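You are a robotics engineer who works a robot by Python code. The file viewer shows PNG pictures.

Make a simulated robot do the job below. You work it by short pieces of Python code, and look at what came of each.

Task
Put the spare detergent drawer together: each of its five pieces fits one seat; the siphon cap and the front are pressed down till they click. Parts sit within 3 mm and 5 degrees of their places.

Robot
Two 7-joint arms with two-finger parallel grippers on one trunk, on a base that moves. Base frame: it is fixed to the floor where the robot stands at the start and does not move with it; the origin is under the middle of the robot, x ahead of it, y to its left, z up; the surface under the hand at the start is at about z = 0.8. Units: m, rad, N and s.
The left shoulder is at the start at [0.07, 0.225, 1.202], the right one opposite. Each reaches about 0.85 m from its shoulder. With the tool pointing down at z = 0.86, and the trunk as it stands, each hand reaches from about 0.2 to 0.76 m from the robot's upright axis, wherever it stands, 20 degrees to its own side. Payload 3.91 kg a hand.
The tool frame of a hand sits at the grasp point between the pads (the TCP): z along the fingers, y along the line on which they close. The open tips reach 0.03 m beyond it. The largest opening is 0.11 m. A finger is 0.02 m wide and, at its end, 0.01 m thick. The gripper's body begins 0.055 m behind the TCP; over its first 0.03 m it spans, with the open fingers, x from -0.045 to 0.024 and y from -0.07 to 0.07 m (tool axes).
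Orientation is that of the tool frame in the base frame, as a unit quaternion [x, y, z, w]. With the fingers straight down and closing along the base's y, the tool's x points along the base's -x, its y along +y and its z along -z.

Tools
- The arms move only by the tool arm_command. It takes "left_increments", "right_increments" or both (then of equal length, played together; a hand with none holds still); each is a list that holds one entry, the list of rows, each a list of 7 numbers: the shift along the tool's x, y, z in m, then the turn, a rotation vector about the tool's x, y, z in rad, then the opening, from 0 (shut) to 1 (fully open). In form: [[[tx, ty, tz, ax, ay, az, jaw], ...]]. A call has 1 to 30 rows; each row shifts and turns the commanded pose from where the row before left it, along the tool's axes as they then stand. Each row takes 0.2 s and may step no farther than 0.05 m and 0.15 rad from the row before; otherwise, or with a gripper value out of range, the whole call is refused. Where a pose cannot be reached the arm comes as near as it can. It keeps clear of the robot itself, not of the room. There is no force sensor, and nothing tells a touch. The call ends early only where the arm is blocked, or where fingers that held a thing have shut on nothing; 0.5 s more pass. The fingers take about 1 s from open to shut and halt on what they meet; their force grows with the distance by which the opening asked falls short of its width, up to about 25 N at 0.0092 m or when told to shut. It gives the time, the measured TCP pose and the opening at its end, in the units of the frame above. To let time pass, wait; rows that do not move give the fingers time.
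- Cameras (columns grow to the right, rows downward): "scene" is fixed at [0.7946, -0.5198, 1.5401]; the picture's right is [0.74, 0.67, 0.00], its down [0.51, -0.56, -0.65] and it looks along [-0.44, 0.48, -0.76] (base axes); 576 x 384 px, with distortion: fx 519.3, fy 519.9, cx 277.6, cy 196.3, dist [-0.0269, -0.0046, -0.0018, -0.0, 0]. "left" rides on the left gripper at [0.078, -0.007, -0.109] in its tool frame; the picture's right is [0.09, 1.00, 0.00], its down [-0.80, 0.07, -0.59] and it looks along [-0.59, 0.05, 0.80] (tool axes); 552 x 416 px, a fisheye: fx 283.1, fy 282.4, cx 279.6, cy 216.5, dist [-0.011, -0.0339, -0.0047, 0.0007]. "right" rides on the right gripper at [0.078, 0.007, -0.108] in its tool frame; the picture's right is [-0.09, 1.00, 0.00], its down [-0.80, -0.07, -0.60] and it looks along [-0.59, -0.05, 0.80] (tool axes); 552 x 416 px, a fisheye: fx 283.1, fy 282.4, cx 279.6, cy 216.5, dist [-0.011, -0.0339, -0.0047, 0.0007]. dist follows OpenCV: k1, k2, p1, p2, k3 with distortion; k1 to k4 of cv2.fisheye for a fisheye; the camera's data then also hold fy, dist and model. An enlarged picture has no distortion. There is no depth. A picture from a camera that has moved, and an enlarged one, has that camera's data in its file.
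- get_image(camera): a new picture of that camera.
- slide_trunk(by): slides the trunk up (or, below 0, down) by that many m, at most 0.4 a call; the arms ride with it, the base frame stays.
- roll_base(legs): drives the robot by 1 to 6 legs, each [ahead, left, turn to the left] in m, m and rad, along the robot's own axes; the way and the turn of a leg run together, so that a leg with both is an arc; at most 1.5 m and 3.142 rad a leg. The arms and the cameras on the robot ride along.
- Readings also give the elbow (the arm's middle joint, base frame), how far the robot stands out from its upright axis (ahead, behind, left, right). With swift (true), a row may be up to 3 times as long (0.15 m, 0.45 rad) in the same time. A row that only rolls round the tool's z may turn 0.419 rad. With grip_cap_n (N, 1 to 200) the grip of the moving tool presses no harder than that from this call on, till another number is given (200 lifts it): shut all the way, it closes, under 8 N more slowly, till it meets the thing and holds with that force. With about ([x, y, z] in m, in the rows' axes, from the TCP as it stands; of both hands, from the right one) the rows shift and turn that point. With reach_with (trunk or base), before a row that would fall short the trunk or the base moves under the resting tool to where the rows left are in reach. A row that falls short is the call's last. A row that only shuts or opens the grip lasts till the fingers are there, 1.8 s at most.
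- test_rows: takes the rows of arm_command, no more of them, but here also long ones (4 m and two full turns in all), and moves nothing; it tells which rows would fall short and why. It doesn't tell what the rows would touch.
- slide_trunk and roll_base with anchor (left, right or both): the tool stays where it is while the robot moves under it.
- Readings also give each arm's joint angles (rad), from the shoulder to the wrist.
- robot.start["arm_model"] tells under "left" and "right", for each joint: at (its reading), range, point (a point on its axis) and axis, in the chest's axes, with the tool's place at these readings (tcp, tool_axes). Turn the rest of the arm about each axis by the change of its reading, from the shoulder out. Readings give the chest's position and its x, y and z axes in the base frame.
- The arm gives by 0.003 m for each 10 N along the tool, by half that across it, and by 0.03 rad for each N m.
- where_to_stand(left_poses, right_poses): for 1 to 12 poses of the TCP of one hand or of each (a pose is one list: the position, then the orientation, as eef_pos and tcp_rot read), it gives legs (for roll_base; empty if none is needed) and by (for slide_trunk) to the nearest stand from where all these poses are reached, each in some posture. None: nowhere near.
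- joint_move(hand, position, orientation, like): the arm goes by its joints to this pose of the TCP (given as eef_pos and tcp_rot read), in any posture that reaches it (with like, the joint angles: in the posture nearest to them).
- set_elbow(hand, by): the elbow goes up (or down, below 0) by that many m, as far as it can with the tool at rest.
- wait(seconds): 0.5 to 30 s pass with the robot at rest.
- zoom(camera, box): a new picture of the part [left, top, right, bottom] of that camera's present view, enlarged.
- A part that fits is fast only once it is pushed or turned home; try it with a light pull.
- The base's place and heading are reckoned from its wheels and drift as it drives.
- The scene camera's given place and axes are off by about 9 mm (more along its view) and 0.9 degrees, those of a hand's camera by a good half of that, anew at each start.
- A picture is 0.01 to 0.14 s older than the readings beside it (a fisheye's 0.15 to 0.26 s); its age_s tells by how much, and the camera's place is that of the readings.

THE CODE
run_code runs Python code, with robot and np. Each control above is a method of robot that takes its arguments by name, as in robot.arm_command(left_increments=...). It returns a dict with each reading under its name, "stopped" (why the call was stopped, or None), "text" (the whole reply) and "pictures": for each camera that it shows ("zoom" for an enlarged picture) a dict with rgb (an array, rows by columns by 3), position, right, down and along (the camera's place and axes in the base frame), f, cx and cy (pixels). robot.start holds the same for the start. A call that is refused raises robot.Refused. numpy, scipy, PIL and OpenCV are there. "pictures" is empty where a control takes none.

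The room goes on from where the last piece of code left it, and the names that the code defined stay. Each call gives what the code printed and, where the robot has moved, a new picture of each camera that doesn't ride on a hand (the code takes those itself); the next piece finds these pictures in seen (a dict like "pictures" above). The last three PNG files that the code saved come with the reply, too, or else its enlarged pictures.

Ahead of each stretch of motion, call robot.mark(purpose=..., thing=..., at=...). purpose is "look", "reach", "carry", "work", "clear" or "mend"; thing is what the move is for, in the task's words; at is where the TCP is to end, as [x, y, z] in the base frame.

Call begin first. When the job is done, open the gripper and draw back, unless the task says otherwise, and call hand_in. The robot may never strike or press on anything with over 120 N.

Request:
begin()

```text
The code runs in /workdir/runs/start0.
t: 0.0
left_eef_pos: [0.5376, 0.0894, 1.0719]
left_tcp_rot: [-0.001, 1.0, 0.001, -0.001]
left_opening: 0.1099
left_joint angles: [2.107, 0.302, -1.951, 1.401, -1.461, 0.534, 2.601]
left_elbow: [0.3278, 0.2965, 1.3443]
right_eef_pos: [0.4013, -0.3517, 1.0918]
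right_tcp_rot: [0.0, 1.0, 0.0, -0.001]
right_opening: 0.11
right_joint angles: [-0.227, 2.168, 0.431, 2.021, -1.426, 0.581, 2.265]
right_elbow: [0.125, -0.4676, 1.3725]
trunk travel left (down, up): [-0.697, 0.243]
robot x, y, heading: [-0.0033, 0.0002, -0.002]
stands out: [0.588, 0.265, 0.372, 0.551]
chest position: [0.005, -0.0021, 1.2015]
chest axes: [[1.0, 0.0, -0.0039], [0.0, 1.0, 0.0012], [0.0039, -0.0012, 1.0]]
at 0 s; pictures: scene
```

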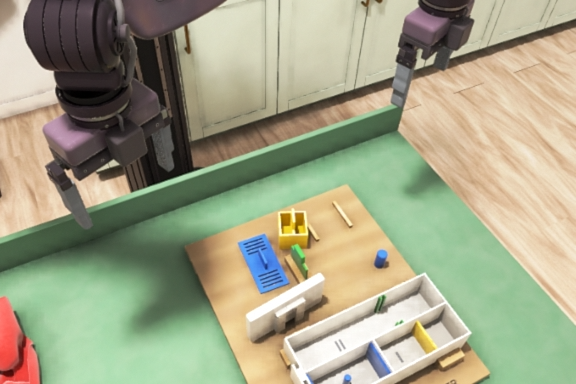

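```python
from PIL import Image
import cv2
def save(p,name,s=1):
    im=Image.fromarray(p['rgb'])
    if s!=1: im=im.resize((int(im.width*s),int(im.height*s)),Image.LANCZOS)
    im.save(name)
z=robot.zoom(camera='scene',box=[180,170,500,384]); print(z['text']); print(z['pictures'].keys())
save(z['pictures']['zoom'],'a.png'); print(z['pictures']['zoom']['rgb'].shape)
L=robot.get_image(camera='left'); save(L['pictures']['left'],'b.png',2)
R=robot.get_image(camera='right'); save(R['pictures']['right'],'c.png',2)
print({k:v for k,v in L['pictures']['left'].items() if k!='rgb'})
print(robot.start.keys()); print(robot.start['arm_model'])
```

```text
1.78 times; it has an f, cx and cy of its own
dict_keys(['zoom'])
(384, 576, 3)
{'position': array([0.4584, 0.082 , 1.181 ]), 'right': array([-0.0879,  0.9961,  0.002 ]), 'down': array([0.8014, 0.0695, 0.5941]), 'along': array([ 0.5916,  0.0539, -0.8044]), 'f': 283.1, 'cx': 279.6, 'cy': 216.5, 'fy': 282.4, 'dist': array([-0.011 , -0.0339, -0.0047,  0.0007]), 'model': 'fisheye', 'age_s': 0.208}
dict_keys(['stopped', 'text', 't', 'left_eef_pos', 'left_tcp_rot', 'left_opening', 'left_joint angles', 'left_elbow', 'right_eef_pos', 'right_tcp_rot', 'right_opening', 'right_joint angles', 'right_elbow', 'trunk travel left (down, up)', 'robot x, y, heading', 'stands out', 'chest position', 'chest axes', 'pictures', 'arm_model'])
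{'left': {'at': [2.10731, 0.30264, -1.95075, 1.4015, -1.46084, 0.53355, 2.60089], 'range': [[-1.15192, 2.96706], [-0.40143, 2.56563], [-2.56563, 2.56563], [0.03491, 2.51327], [-1.46608, 1.46608], [-2.00713, 2.00713], [-3.00197, 3.00197]], 'point': [[0.0653, 0.1565, 0.0003], [0.0653, 0.2265, 0.0002], [0.1389, 0.2534, 0.0443], [0.3194, 0.2984, 0.1439], [0.4937, 0.0725, 0.1287], [0.5268, 0.092, 0.0644], [0.5272, 0.0919, 0.0094]], 'axis': [[0.0, -1.0, 0.0012], [-0.5145, 0.0011, 0.8575], [-0.8185, -0.2987, -0.4907], [0.3831, 0.3529, -0.8537], [-0.7346, -0.4439, -0.5131], [-0.5146, 0.8574, -0.0049], [-0.0071, 0.0015, 1.0]], 'slides': [False, False, False, False, False, False, False], 'tcp': [0.5282, 0.0917, -0.1256], 'tool_axes': [[-1.0, 0.0002, -0.0071], [0.0002, 1.0, -0.0015], [0.0071, -0.0015, -1.0]]}, 'right': {'at': [-0.22602, 2.16735, 0.43145, 2.02161, -1.42611, 0.58119, 2.26509], 'range': [[-1.15192, 2.96706], [-0.40143, 2.56563], [-2.56563, 2.56563], [0.03491, 2.51327], [-1.46608, 1.46608], [-2.00713, 2.00713], [-3.00197, 3.00197]], 'point': [[0.0653, -0.1535, 0.0006], [0.0653, -0.2235, 0.0007], [0.0764, -0.2979, 0.0501], [0.1216, -0.4668, 0.1682], [0.3637, -0.3167, 0.1462], [0.3905, -0.3484, 0.0838], [0.3909, -0.3485, 0.0288]], 'axis': [[0.0, -1.0, 0.0012], [-0.9754, 0.0003, 0.2203], [0.1238, -0.8266, 0.549], [-0.2423, 0.5113, 0.8245], [0.5307, -0.6416, 0.5538], [0.7688, 0.6395, 0.0042], [0.0069, -0.0018, -1.0]], 'slides': [False, False, False, False, False, False, False], 'tcp': [0.3918, -0.3488, -0.1062], 'tool_axes': [[-1.0, 0.0005, -0.0069], [0.0005, 1.0, -0.0018], [0.0069, -0.0018, -1.0]]}}
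at 0 s; pictures: a.png, b.png, c.png
```

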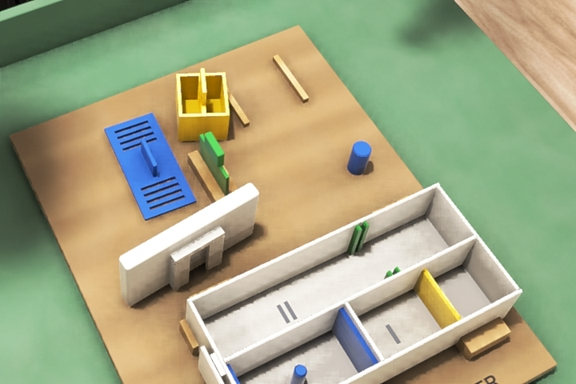

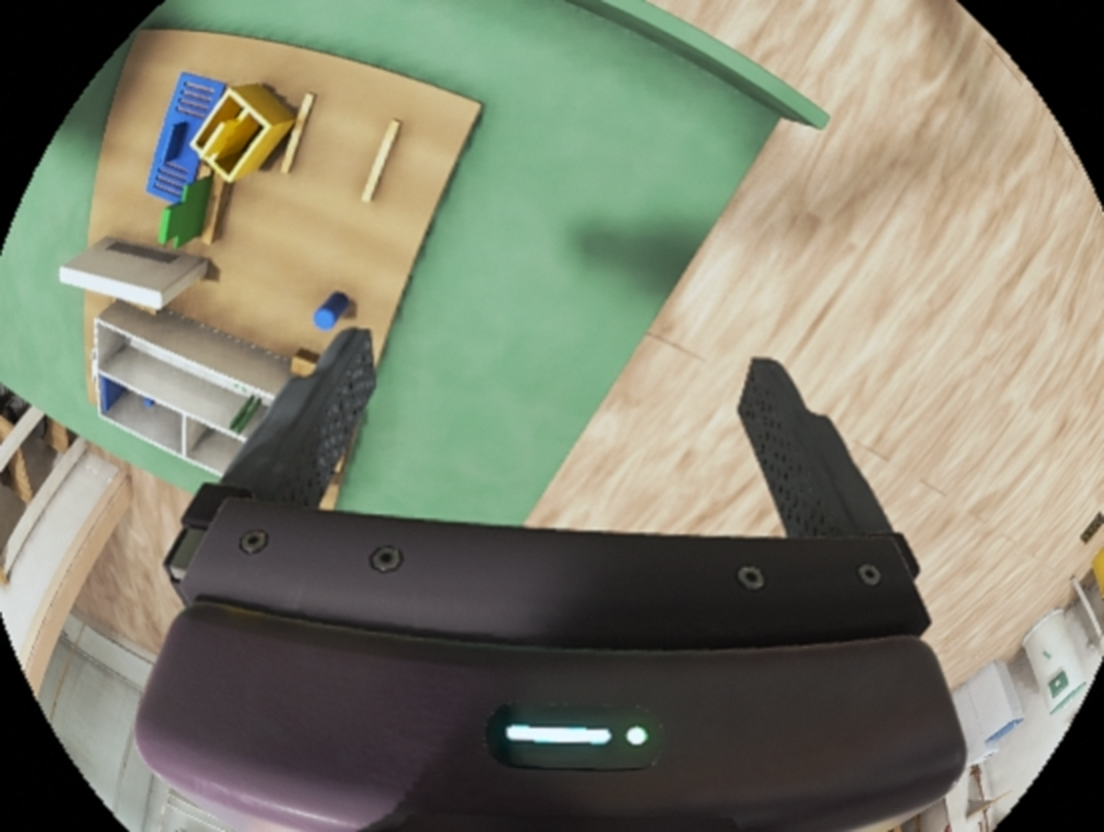

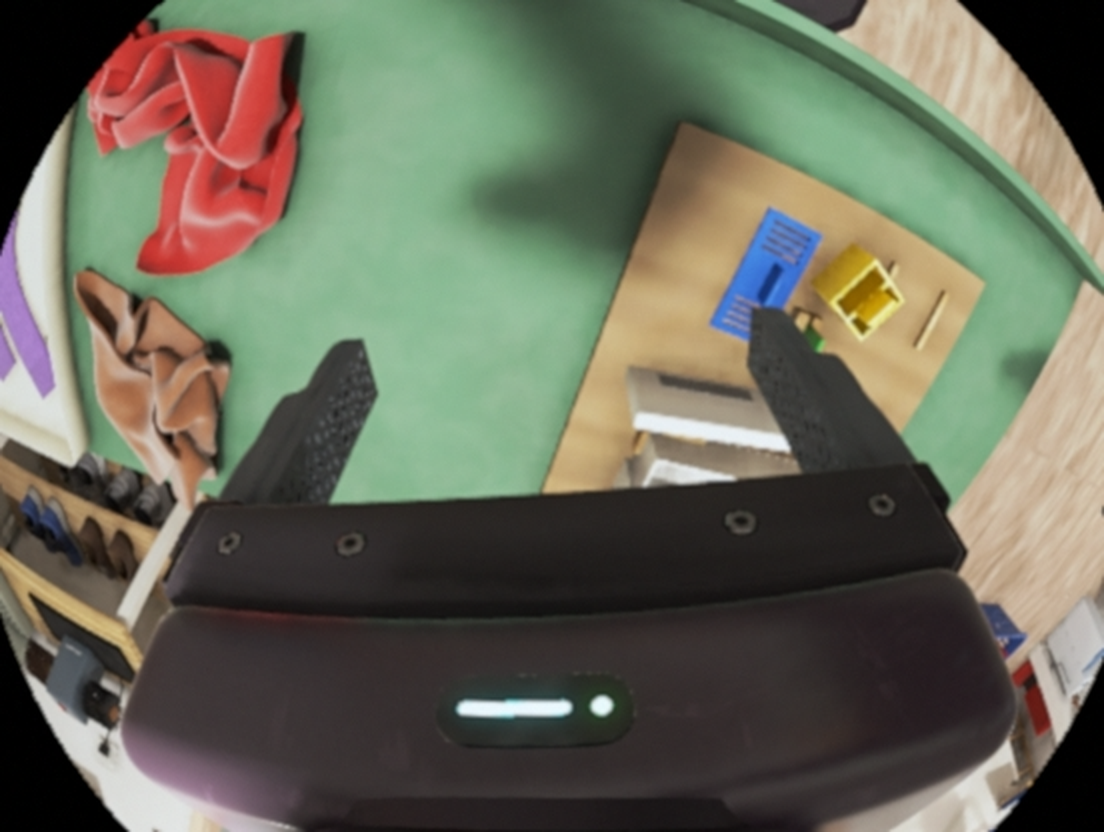

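```python
Z={}
def zm(cam,box,name,s=2):
    z=robot.zoom(camera=cam,box=box); p=z['pictures']['zoom']; Z[name]=p; save(p,name+'.png',s); return p
p=zm('scene',[225,195,345,300],'a')
print({k:v for k,v in p.items() if k!='rgb'},p['rgb'].shape)
p=zm('scene',[235,265,375,384],'b')
p=zm('scene',[350,265,500,384],'c')
S0=robot.start['pictures']['scene']; print({k:v for k,v in S0.items() if k!='rgb'})
L0=L['pictures']['left'];R0=R['pictures']['right']
```

```text
{'position': array([ 0.7946, -0.5198,  1.5401]), 'right': array([0.7403, 0.6723, 0.    ]), 'down': array([ 0.5106, -0.5623, -0.6505]), 'along': array([-0.4373,  0.4815, -0.7595]), 'f': 1896.9, 'cx': 260.9, 'cy': 4.5, 'age_s': 0.039} (384, 576, 3)
{'position': array([ 0.7946, -0.5198,  1.5401]), 'right': array([0.7403, 0.6723, 0.    ]), 'down': array([ 0.5106, -0.5623, -0.6505]), 'along': array([-0.4373,  0.4815, -0.7595]), 'f': 519.3, 'cx': 277.6, 'cy': 196.3, 'fy': 519.9, 'dist': array([-0.0269, -0.0046, -0.0018, -0.    ,  0.    ]), 'model': 'radial', 'age_s': 0.039}
at 0 s; pictures: a.png, b.png, c.png
```

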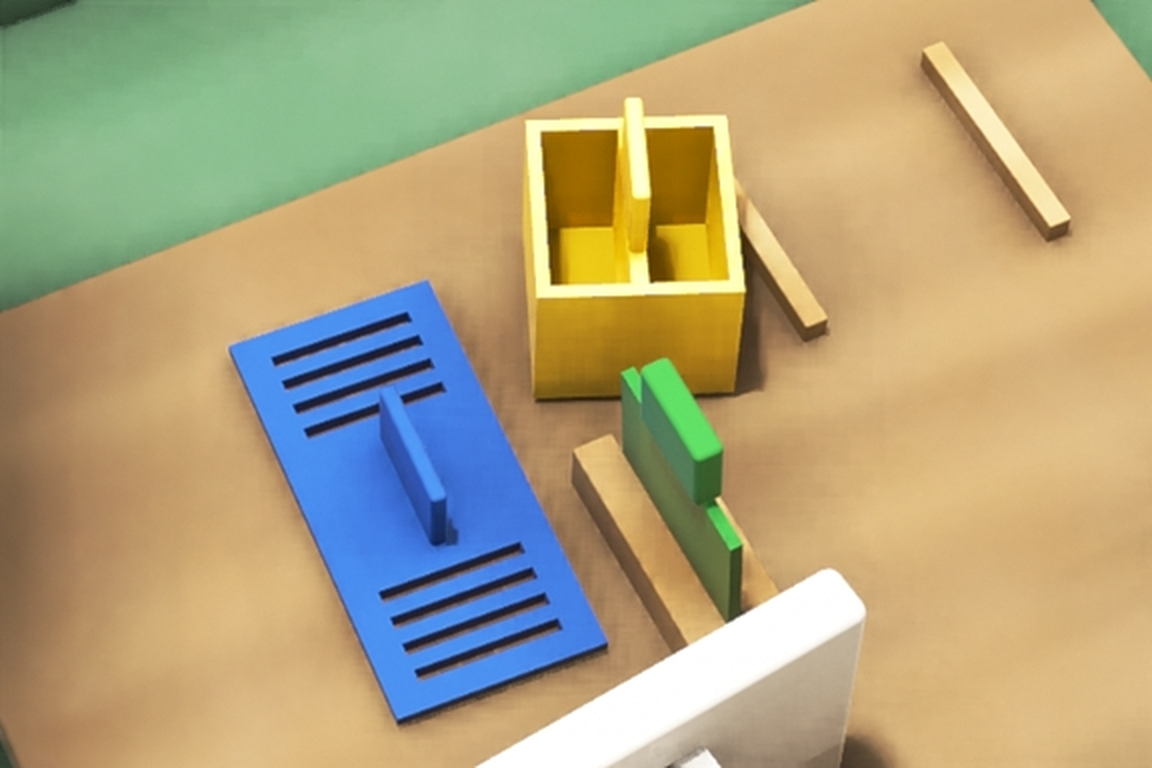

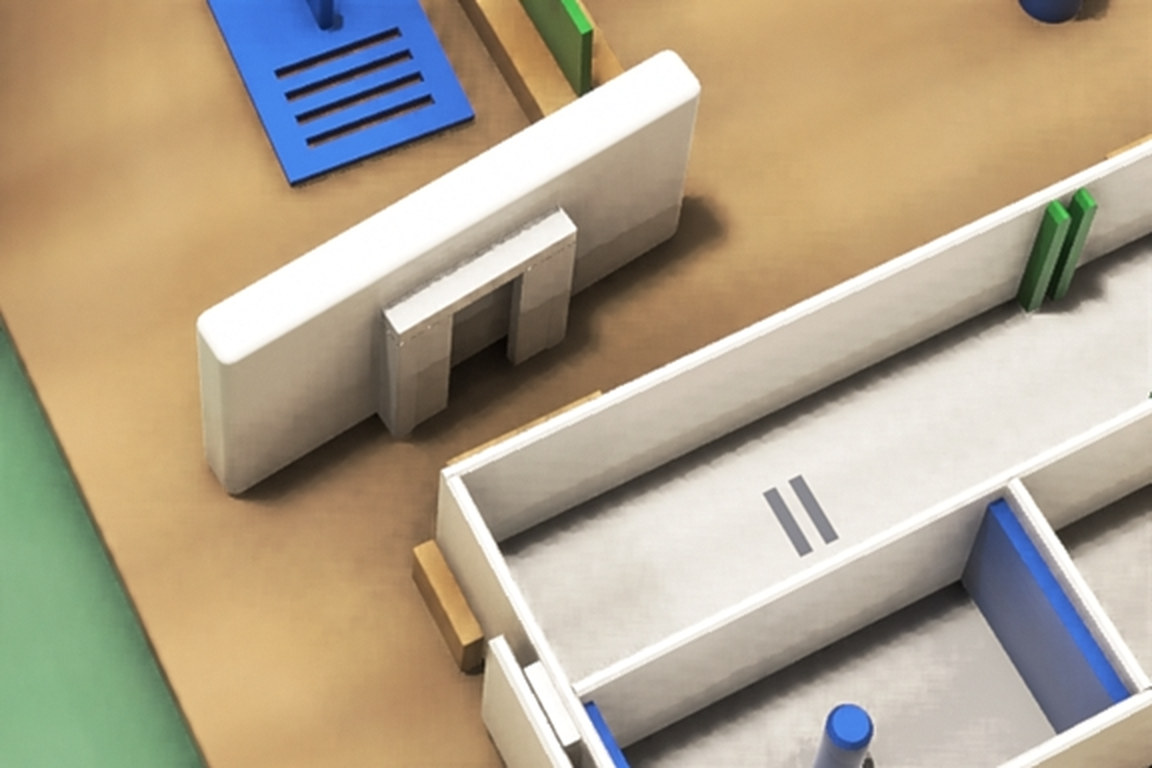

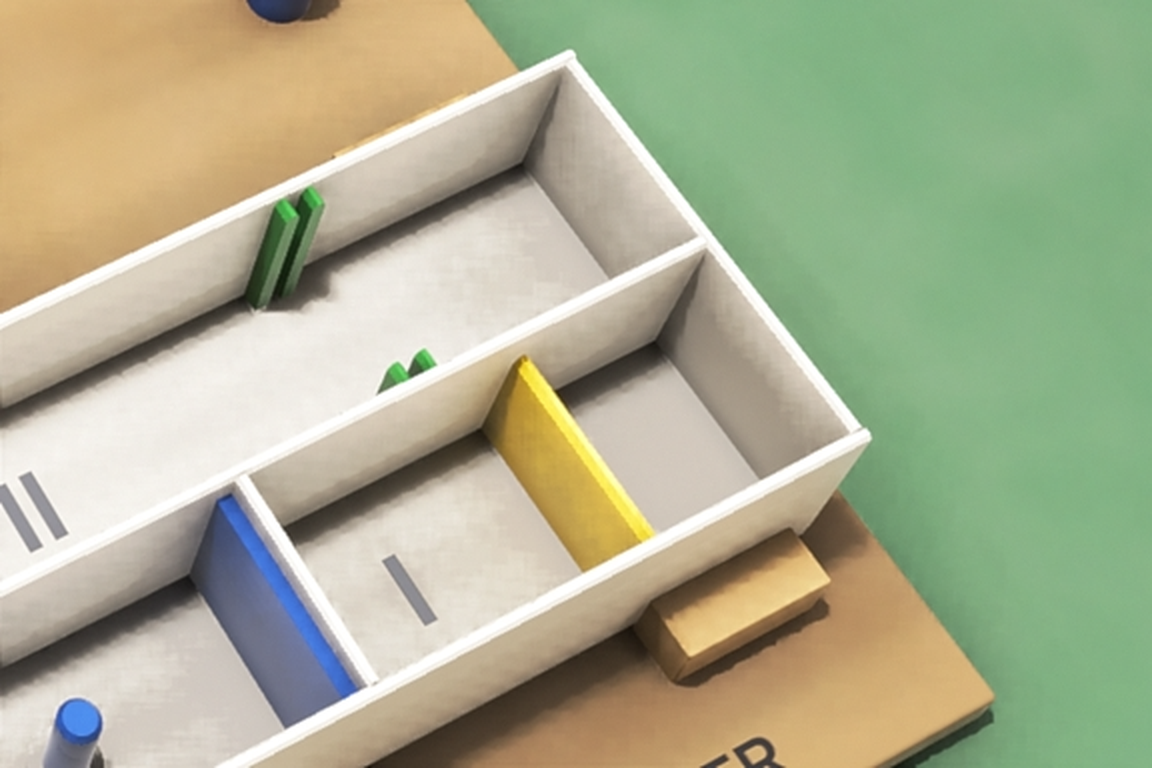

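```python
Z['s_parts']=Z['a'];Z['s_front']=Z['b'];Z['s_back']=Z['c']
p=zm('left',[60,20,210,135],'l_parts')
print({k:v for k,v in p.items() if k!='rgb'},p['rgb'].shape)
p=zm('left',[20,110,190,245],'l_drawer')
print({k:v for k,v in p.items() if k!='rgb'},p['rgb'].shape)
p=zm('right',[300,95,490,250],'r_parts')
print({k:v for k,v in p.items() if k!='rgb'},p['rgb'].shape)
```

```text
{'position': array([0.4584, 0.082 , 1.181 ]), 'right': array([-0.0879,  0.9961,  0.002 ]), 'down': array([0.8014, 0.0695, 0.5941]), 'along': array([ 0.5916,  0.0539, -0.8044]), 'f': 292.7, 'cx': 627.6, 'cy': 627.6, 'age_s': 0.208} (552, 552, 3)
{'position': array([0.4584, 0.082 , 1.181 ]), 'right': array([-0.0879,  0.9961,  0.002 ]), 'down': array([0.8014, 0.0695, 0.5941]), 'along': array([ 0.5916,  0.0539, -0.8044]), 'f': 425.0, 'cx': 691.8, 'cy': 384.6, 'age_s': 0.208} (552, 552, 3)
{'position': array([ 0.3226, -0.3465,  1.199 ]), 'right': array([8.800e-02, 9.961e-01, 1.000e-04]), 'down': array([ 0.8025, -0.071 ,  0.5924]), 'along': array([ 0.5901, -0.052 , -0.8056]), 'f': 558.2, 'cx': -40.7, 'cy': 404.9, 'age_s': 0.22} (552, 552, 3)
at 0 s; pictures: l_parts.png, l_drawer.png, r_parts.png
```

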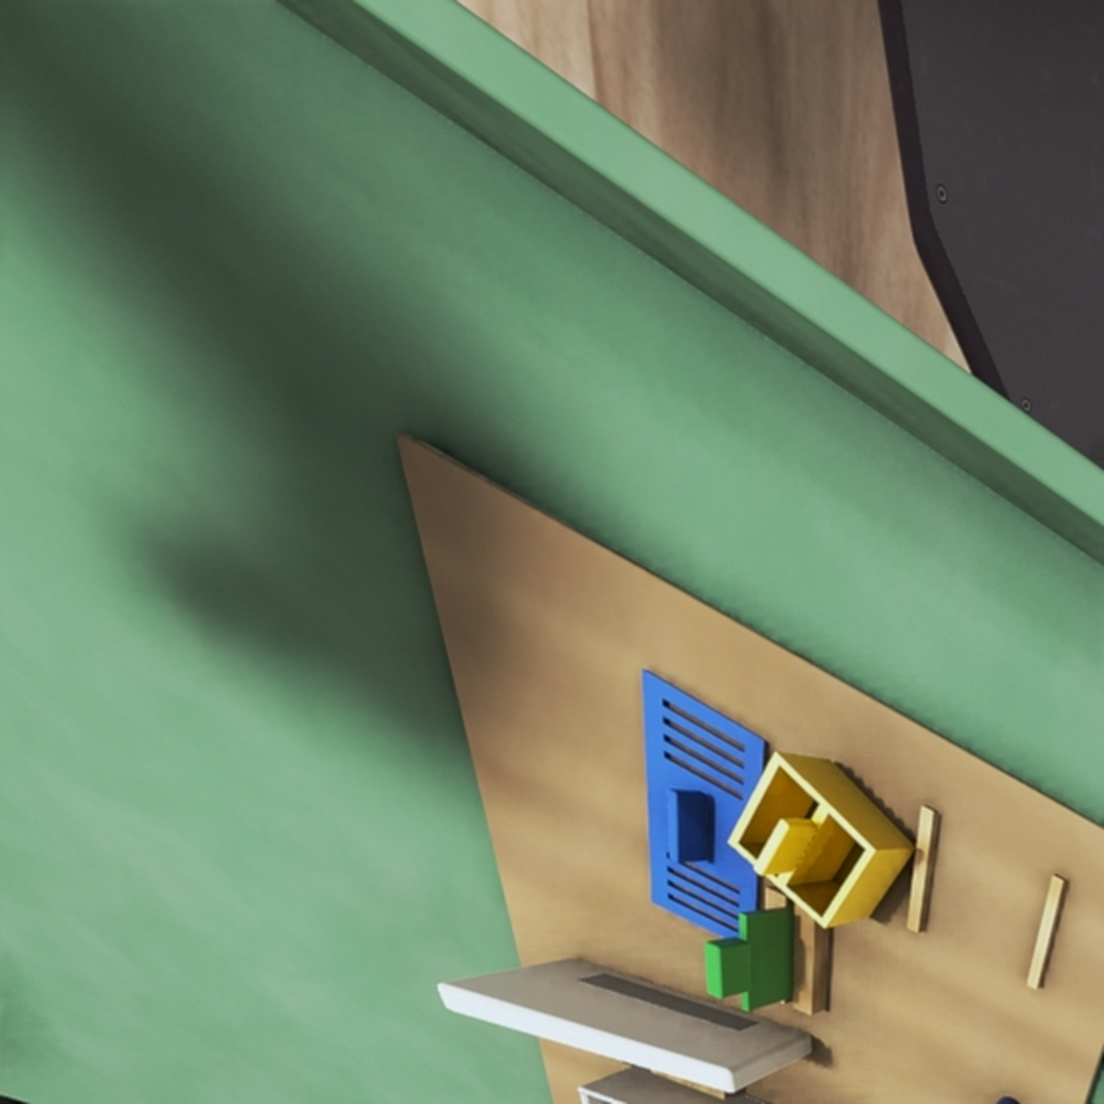

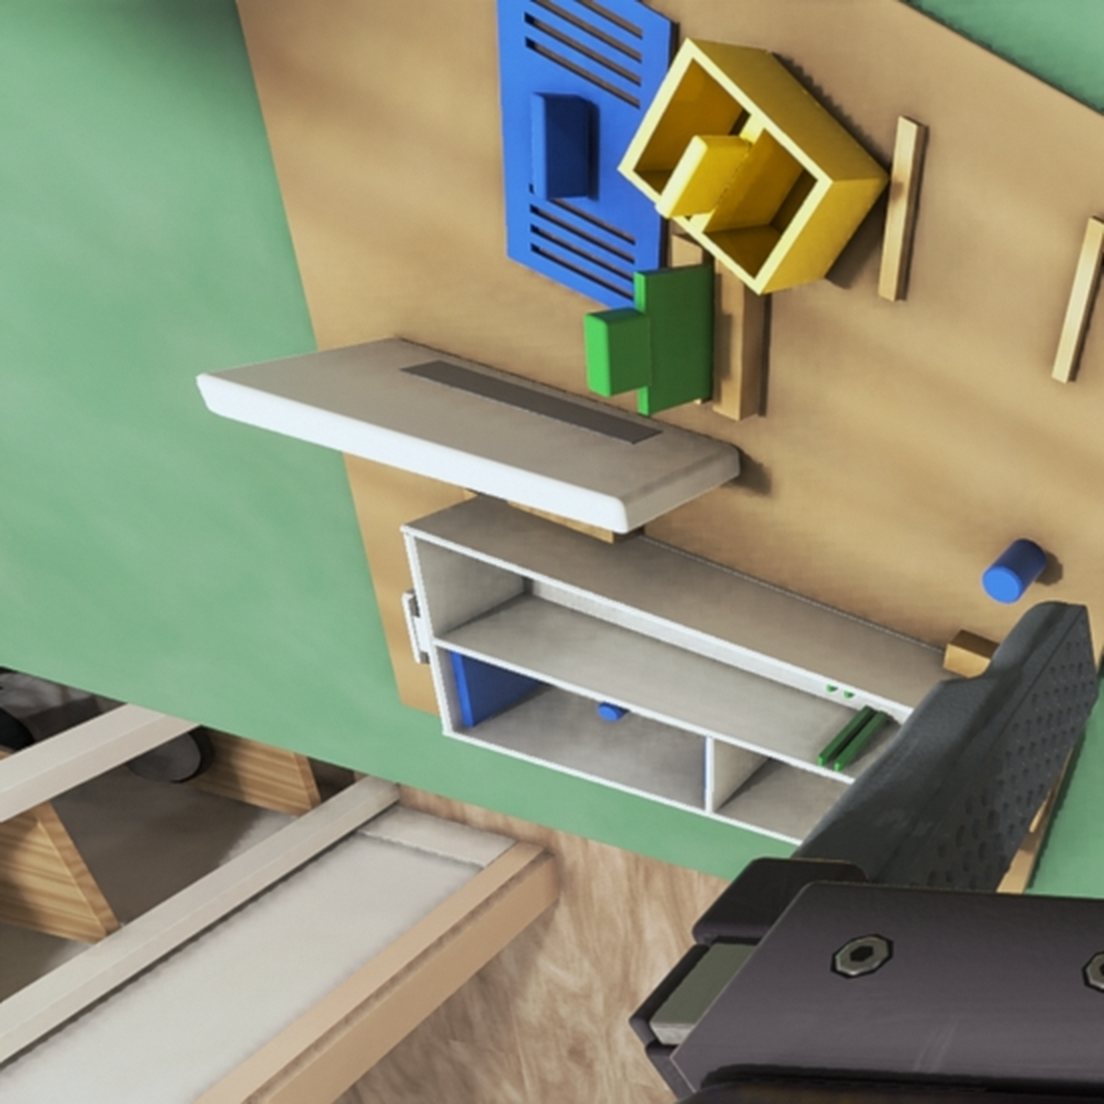

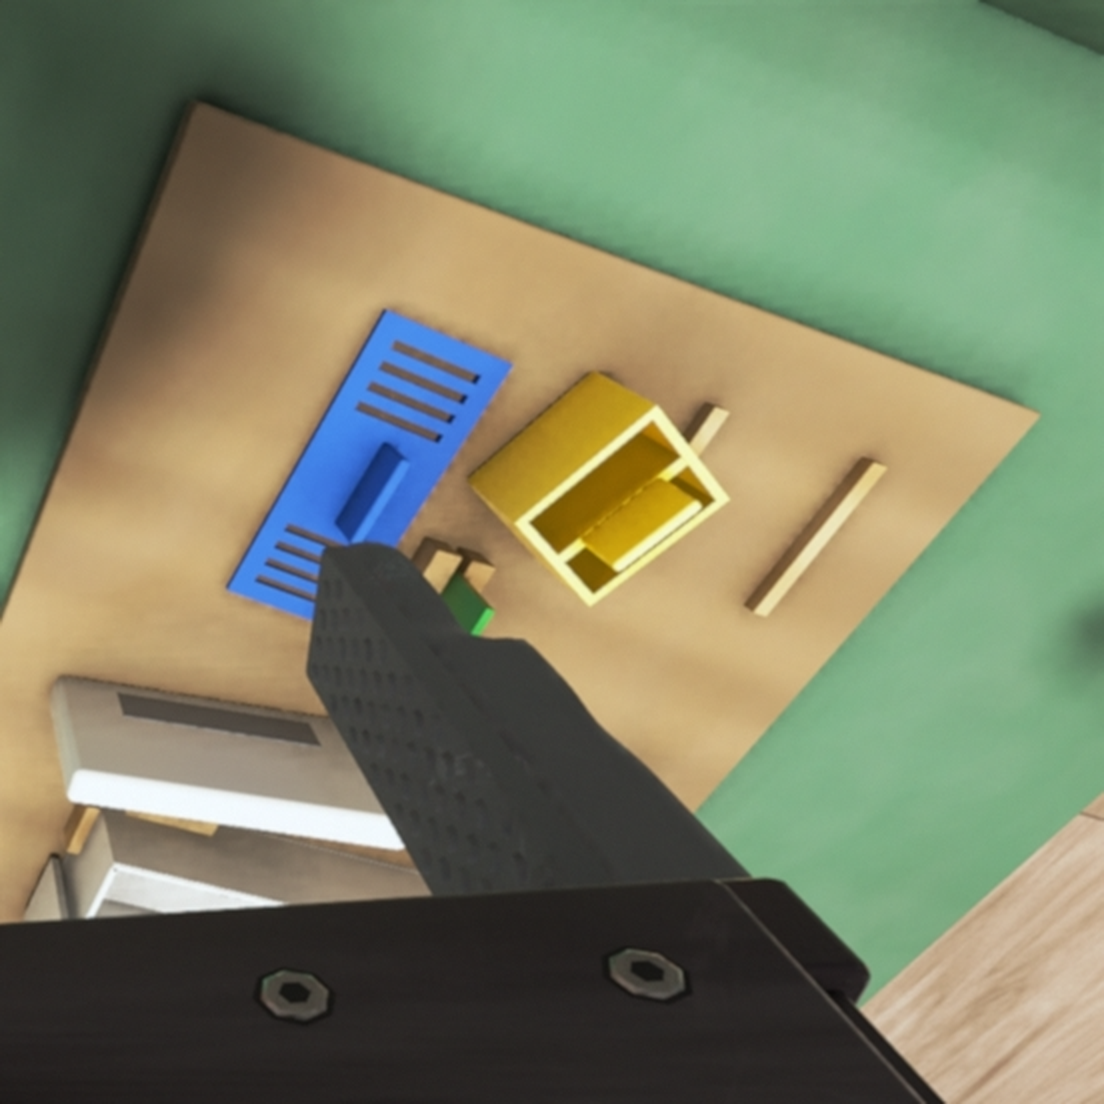

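```python
from scipy.spatial.transform import Rotation as Rot
from scipy.optimize import least_squares
np.set_printoptions(precision=4,suppress=True,linewidth=160)
def camR(p):
    M=np.array([p['right'],p['down'],p['along']]).T
    U,_,Vt=np.linalg.svd(M); return U@Vt
def ray(p,u,v,s=2):
    u=(u+.5)/s-.5; v=(v+.5)/s-.5
    d=camR(p)@np.array([(u-p['cx'])/p['f'],(v-p['cy'])/p['f'],1]); return np.array(p['position']),d/np.linalg.norm(d)
def tri(rs):
    A=np.zeros((3,3));b=np.zeros(3)
    for o,d in rs:
        M=np.eye(3)-np.outer(d,d);A+=M;b+=M@o
    X=np.linalg.solve(A,b); return X,[round(1000*np.linalg.norm(np.cross(X-o,d)),1) for o,d in rs]
def onz(r,z): o,d=r; return o+d*(z-o[2])/d[2]
O={'s_parts':dict(g1=(229,347),g2=(428,281),g3=(607,644),g4=(398,718),y1=(526,121),y2=(727,115),y3=(745,291),y4=(536,298)),
's_front':dict(D1=(440,470)),
'l_parts':dict(g1=(643,669),g2=(768,741),g4=(652,902),y1=(777,752),y2=(876,851),y3=(828,927),y4=(728,842),B1=(398,434)),
'l_drawer':dict(y1=(688,39),y2=(831,179),y3=(760,294),y4=(618,169),g4=(508,257),D1=(402,528)),
'r_parts':dict(g1=(386,310),g2=(513,362),g4=(228,589),y1=(656,404),y2=(731,499),y3=(591,606),y4=(515,524),B1=(197,102),D1=(113,864))}
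for n in ['g1','g2','g4','y1','y2','y3','y4','B1','D1']:
    print(n,*tri([ray(Z[v],*O[v][n]) for v in O if n in O[v]]),[v for v in O if n in O[v]])
for n,uv in dict(D4=(571,50),D3=(871,436),m=(700,243),c=(240,478)).items(): print(n,onz(ray(Z['s_back'],*uv),0.865))
print(robot.start['text'])
```

```text
g1 [ 0.4168 -0.1962  0.824 ] [np.float64(14.8), np.float64(12.8), np.float64(10.8)] ['s_parts', 'l_parts', 'r_parts']
g2 [ 0.437  -0.1513  0.8227] [np.float64(14.8), np.float64(12.3), np.float64(11.3)] ['s_parts', 'l_parts', 'r_parts']
g4 [ 0.5124 -0.2371  0.8207] [np.float64(16.1), np.float64(8.5), np.float64(8.8), np.float64(11.7)] ['s_parts', 'l_parts', 'l_drawer', 'r_parts']
y1 [ 0.4447 -0.1226  0.8588] [np.float64(17.4), np.float64(8.0), np.float64(8.1), np.float64(11.6)] ['s_parts', 'l_parts', 'l_drawer', 'r_parts']
y2 [ 0.4765 -0.0903  0.86  ] [np.float64(15.9), np.float64(7.6), np.float64(6.8), np.float64(11.8)] ['s_parts', 'l_parts', 'l_drawer', 'r_parts']
y3 [ 0.5107 -0.1239  0.8588] [np.float64(15.5), np.float64(7.2), np.float64(7.2), np.float64(11.9)] ['s_parts', 'l_parts', 'l_drawer', 'r_parts']
y4 [ 0.479  -0.1569  0.8589] [np.float64(16.4), np.float64(7.8), np.float64(7.8), np.float64(11.4)] ['s_parts', 'l_parts', 'l_drawer', 'r_parts']
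B1 [ 0.3609 -0.2661  0.7997] [np.float64(3.7), np.float64(3.7)] ['l_parts', 'r_parts']
D1 [ 0.5988 -0.2853  0.8682] [np.float64(11.5), np.float64(12.1), np.float64(11.0)] ['s_front', 'l_drawer', 'r_parts']
D4 [ 0.6752 -0.0542  0.865 ]
D3 [ 0.7772 -0.0956  0.865 ]
m [ 0.7248 -0.079   0.865 ]
c [ 0.6802 -0.197   0.865 ]
t: 0.0
left_eef_pos: [0.5376, 0.0894, 1.0719]
left_tcp_rot: [-0.001, 1.0, 0.001, -0.001]
left_opening: 0.1099
left_joint angles: [2.107, 0.302, -1.951, 1.401, -1.461, 0.534, 2.601]
left_elbow: [0.3278, 0.2965, 1.3443]
right_eef_pos: [0.4013, -0.3517, 1.0918]
right_tcp_rot: [0.0, 1.0, 0.0, -0.001]
right_opening: 0.11
right_joint angles: [-0.227, 2.168, 0.431, 2.021, -1.426, 0.581, 2.265]
right_elbow: [0.125, -0.4676, 1.3725]
trunk travel left (down, up): [-0.697, 0.243]
robot x, y, heading: [-0.0033, 0.0002, -0.002]
stands out: [0.588, 0.265, 0.372, 0.551]
chest position: [0.005, -0.0021, 1.2015]
chest axes: [[1.0, 0.0, -0.0039], [0.0, 1.0, 0.0012], [0.0039, -0.0012, 1.0]]
at 0 s; pictures: none, as the robot has not moved
```

```python
p=zm('scene',[270,320,366,384],'s_rail')
p=zm('scene',[350,280,446,344],'s_slot')
p=zm('scene',[333,227,429,291],'s_cap')
```

```text
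at 0 s; pictures: s_rail.png, s_slot.png, s_cap.png
```

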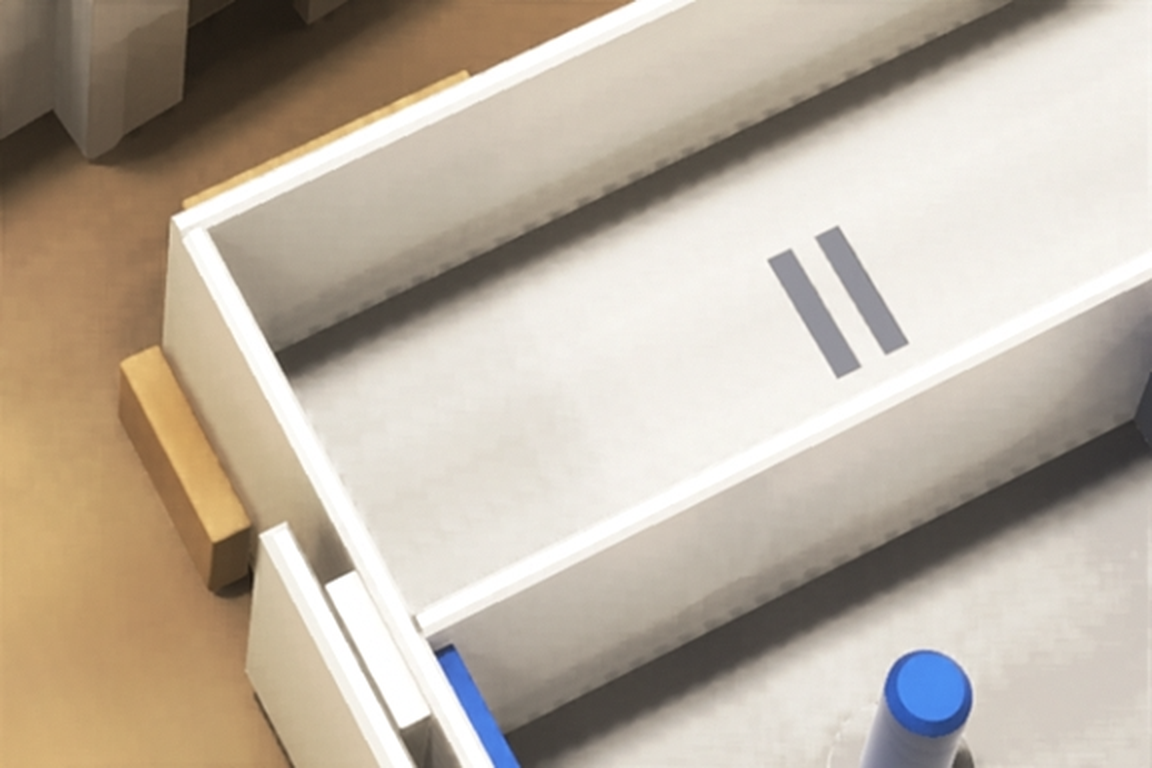

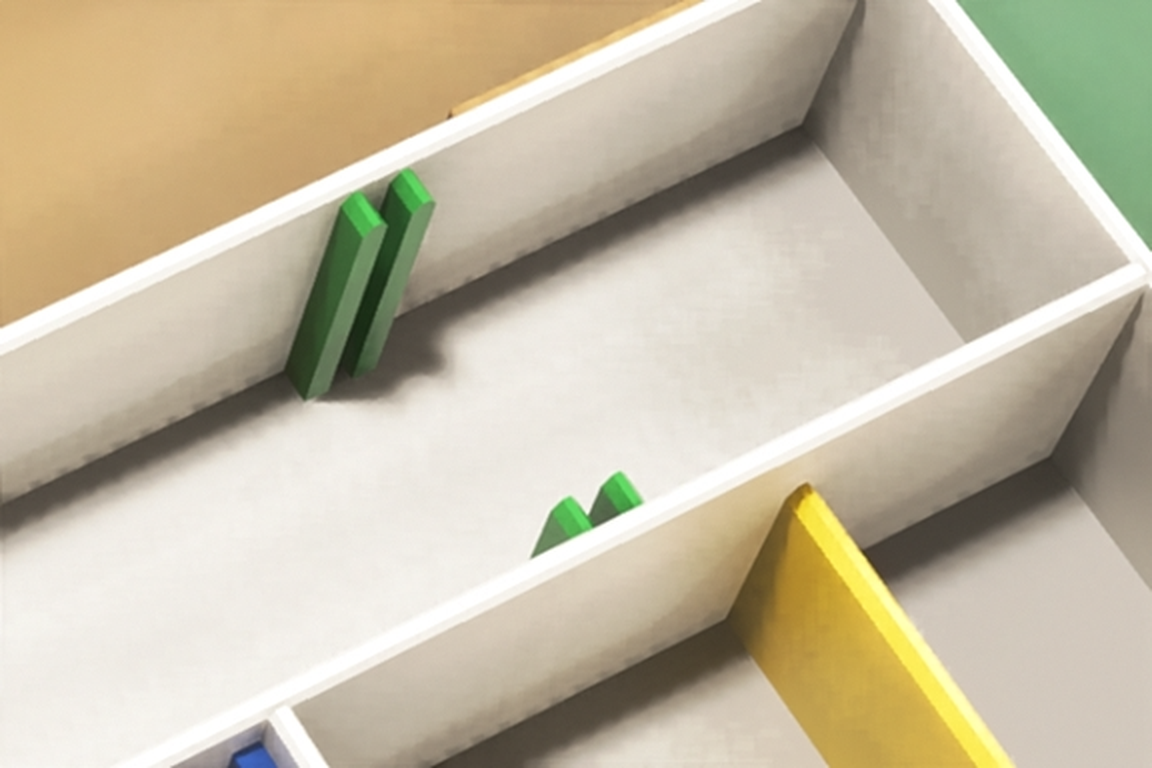

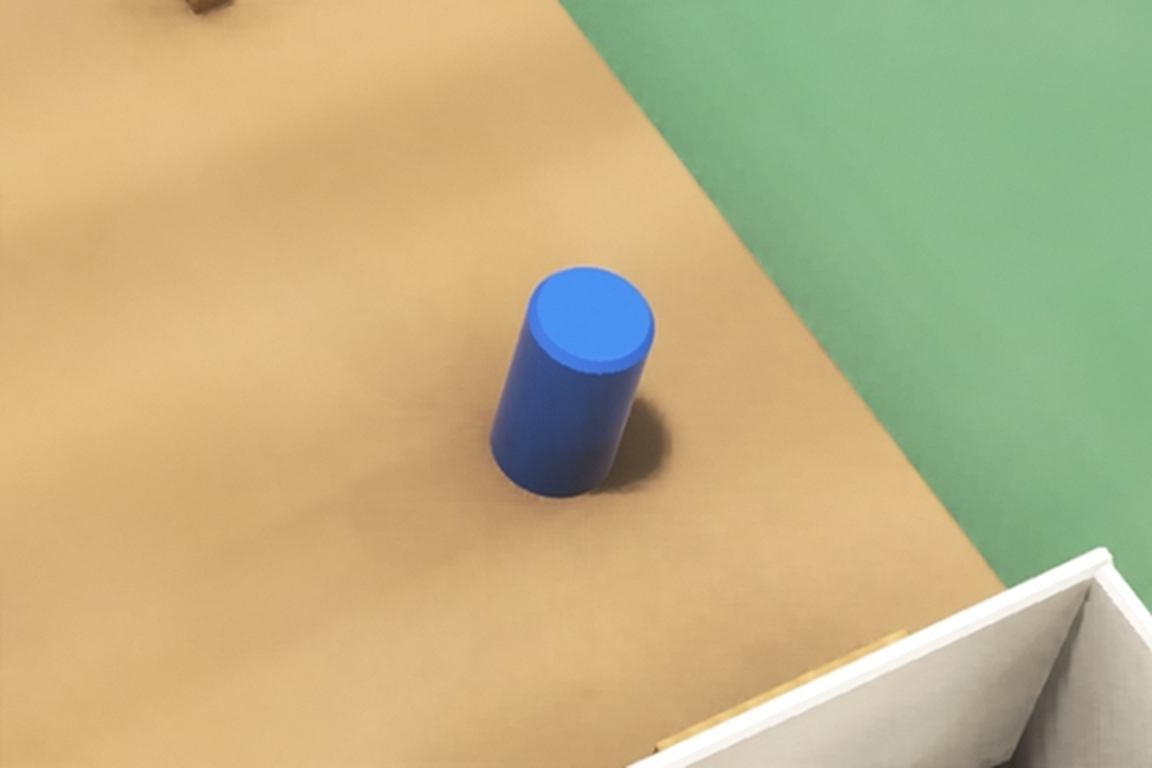

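```python
p=zm('scene',[20,110,200,230],'s_rg')
p=zm('scene',[350,5,506,109],'s_lg')
p=zm('right',[110,100,442,316],'r_fing')
```

```text
at 0 s; pictures: s_rg.png, s_lg.png, r_fing.png
```

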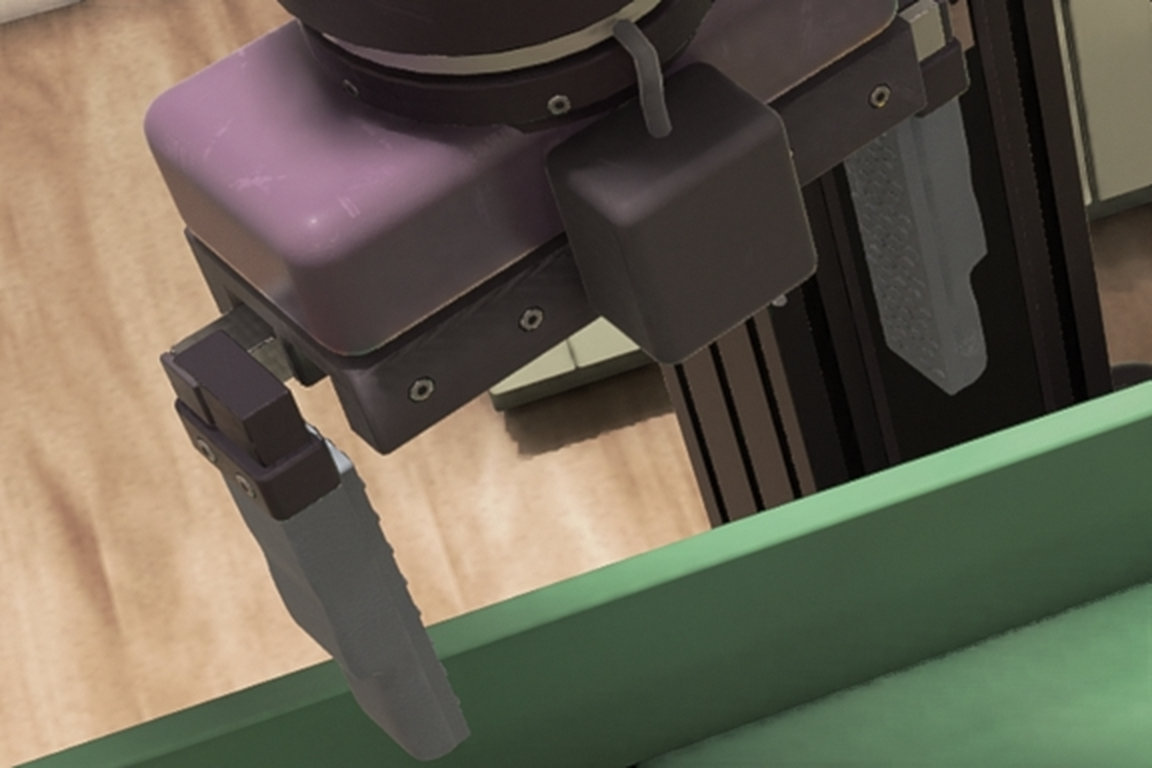

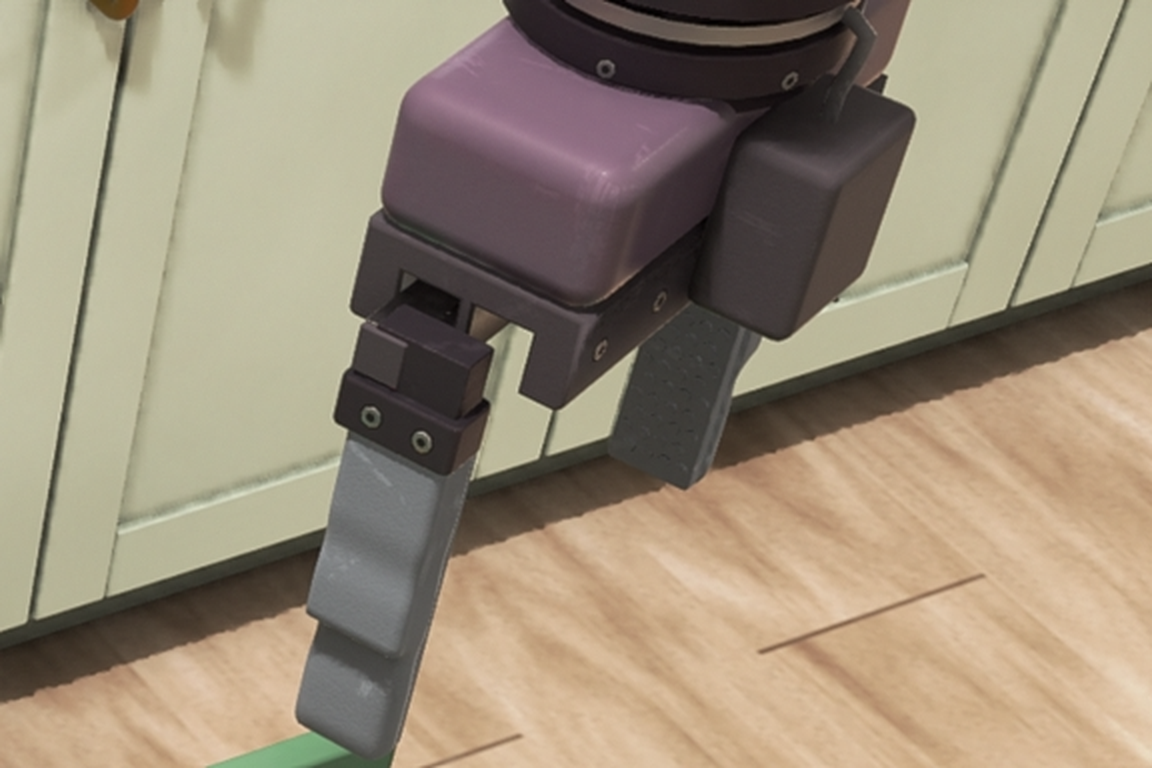

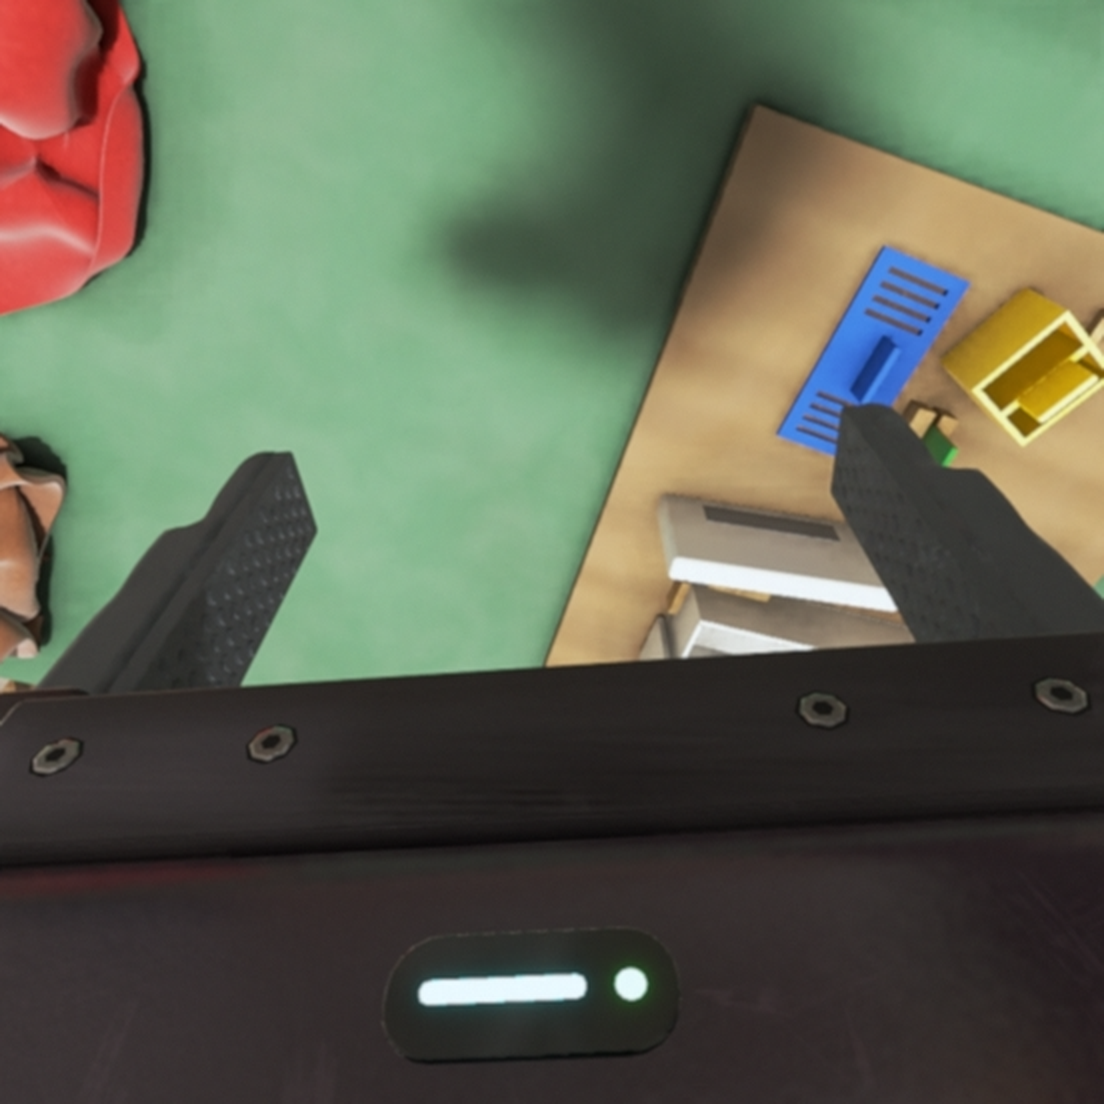

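```python
p=zm('left',[110,100,442,316],'l_fing')
p=zm('scene',[175,170,385,310],'s_board')
p=zm('left',[130,30,260,180],'l_b2')
```

```text
at 0 s; pictures: l_fing.png, s_board.png, l_b2.png
```

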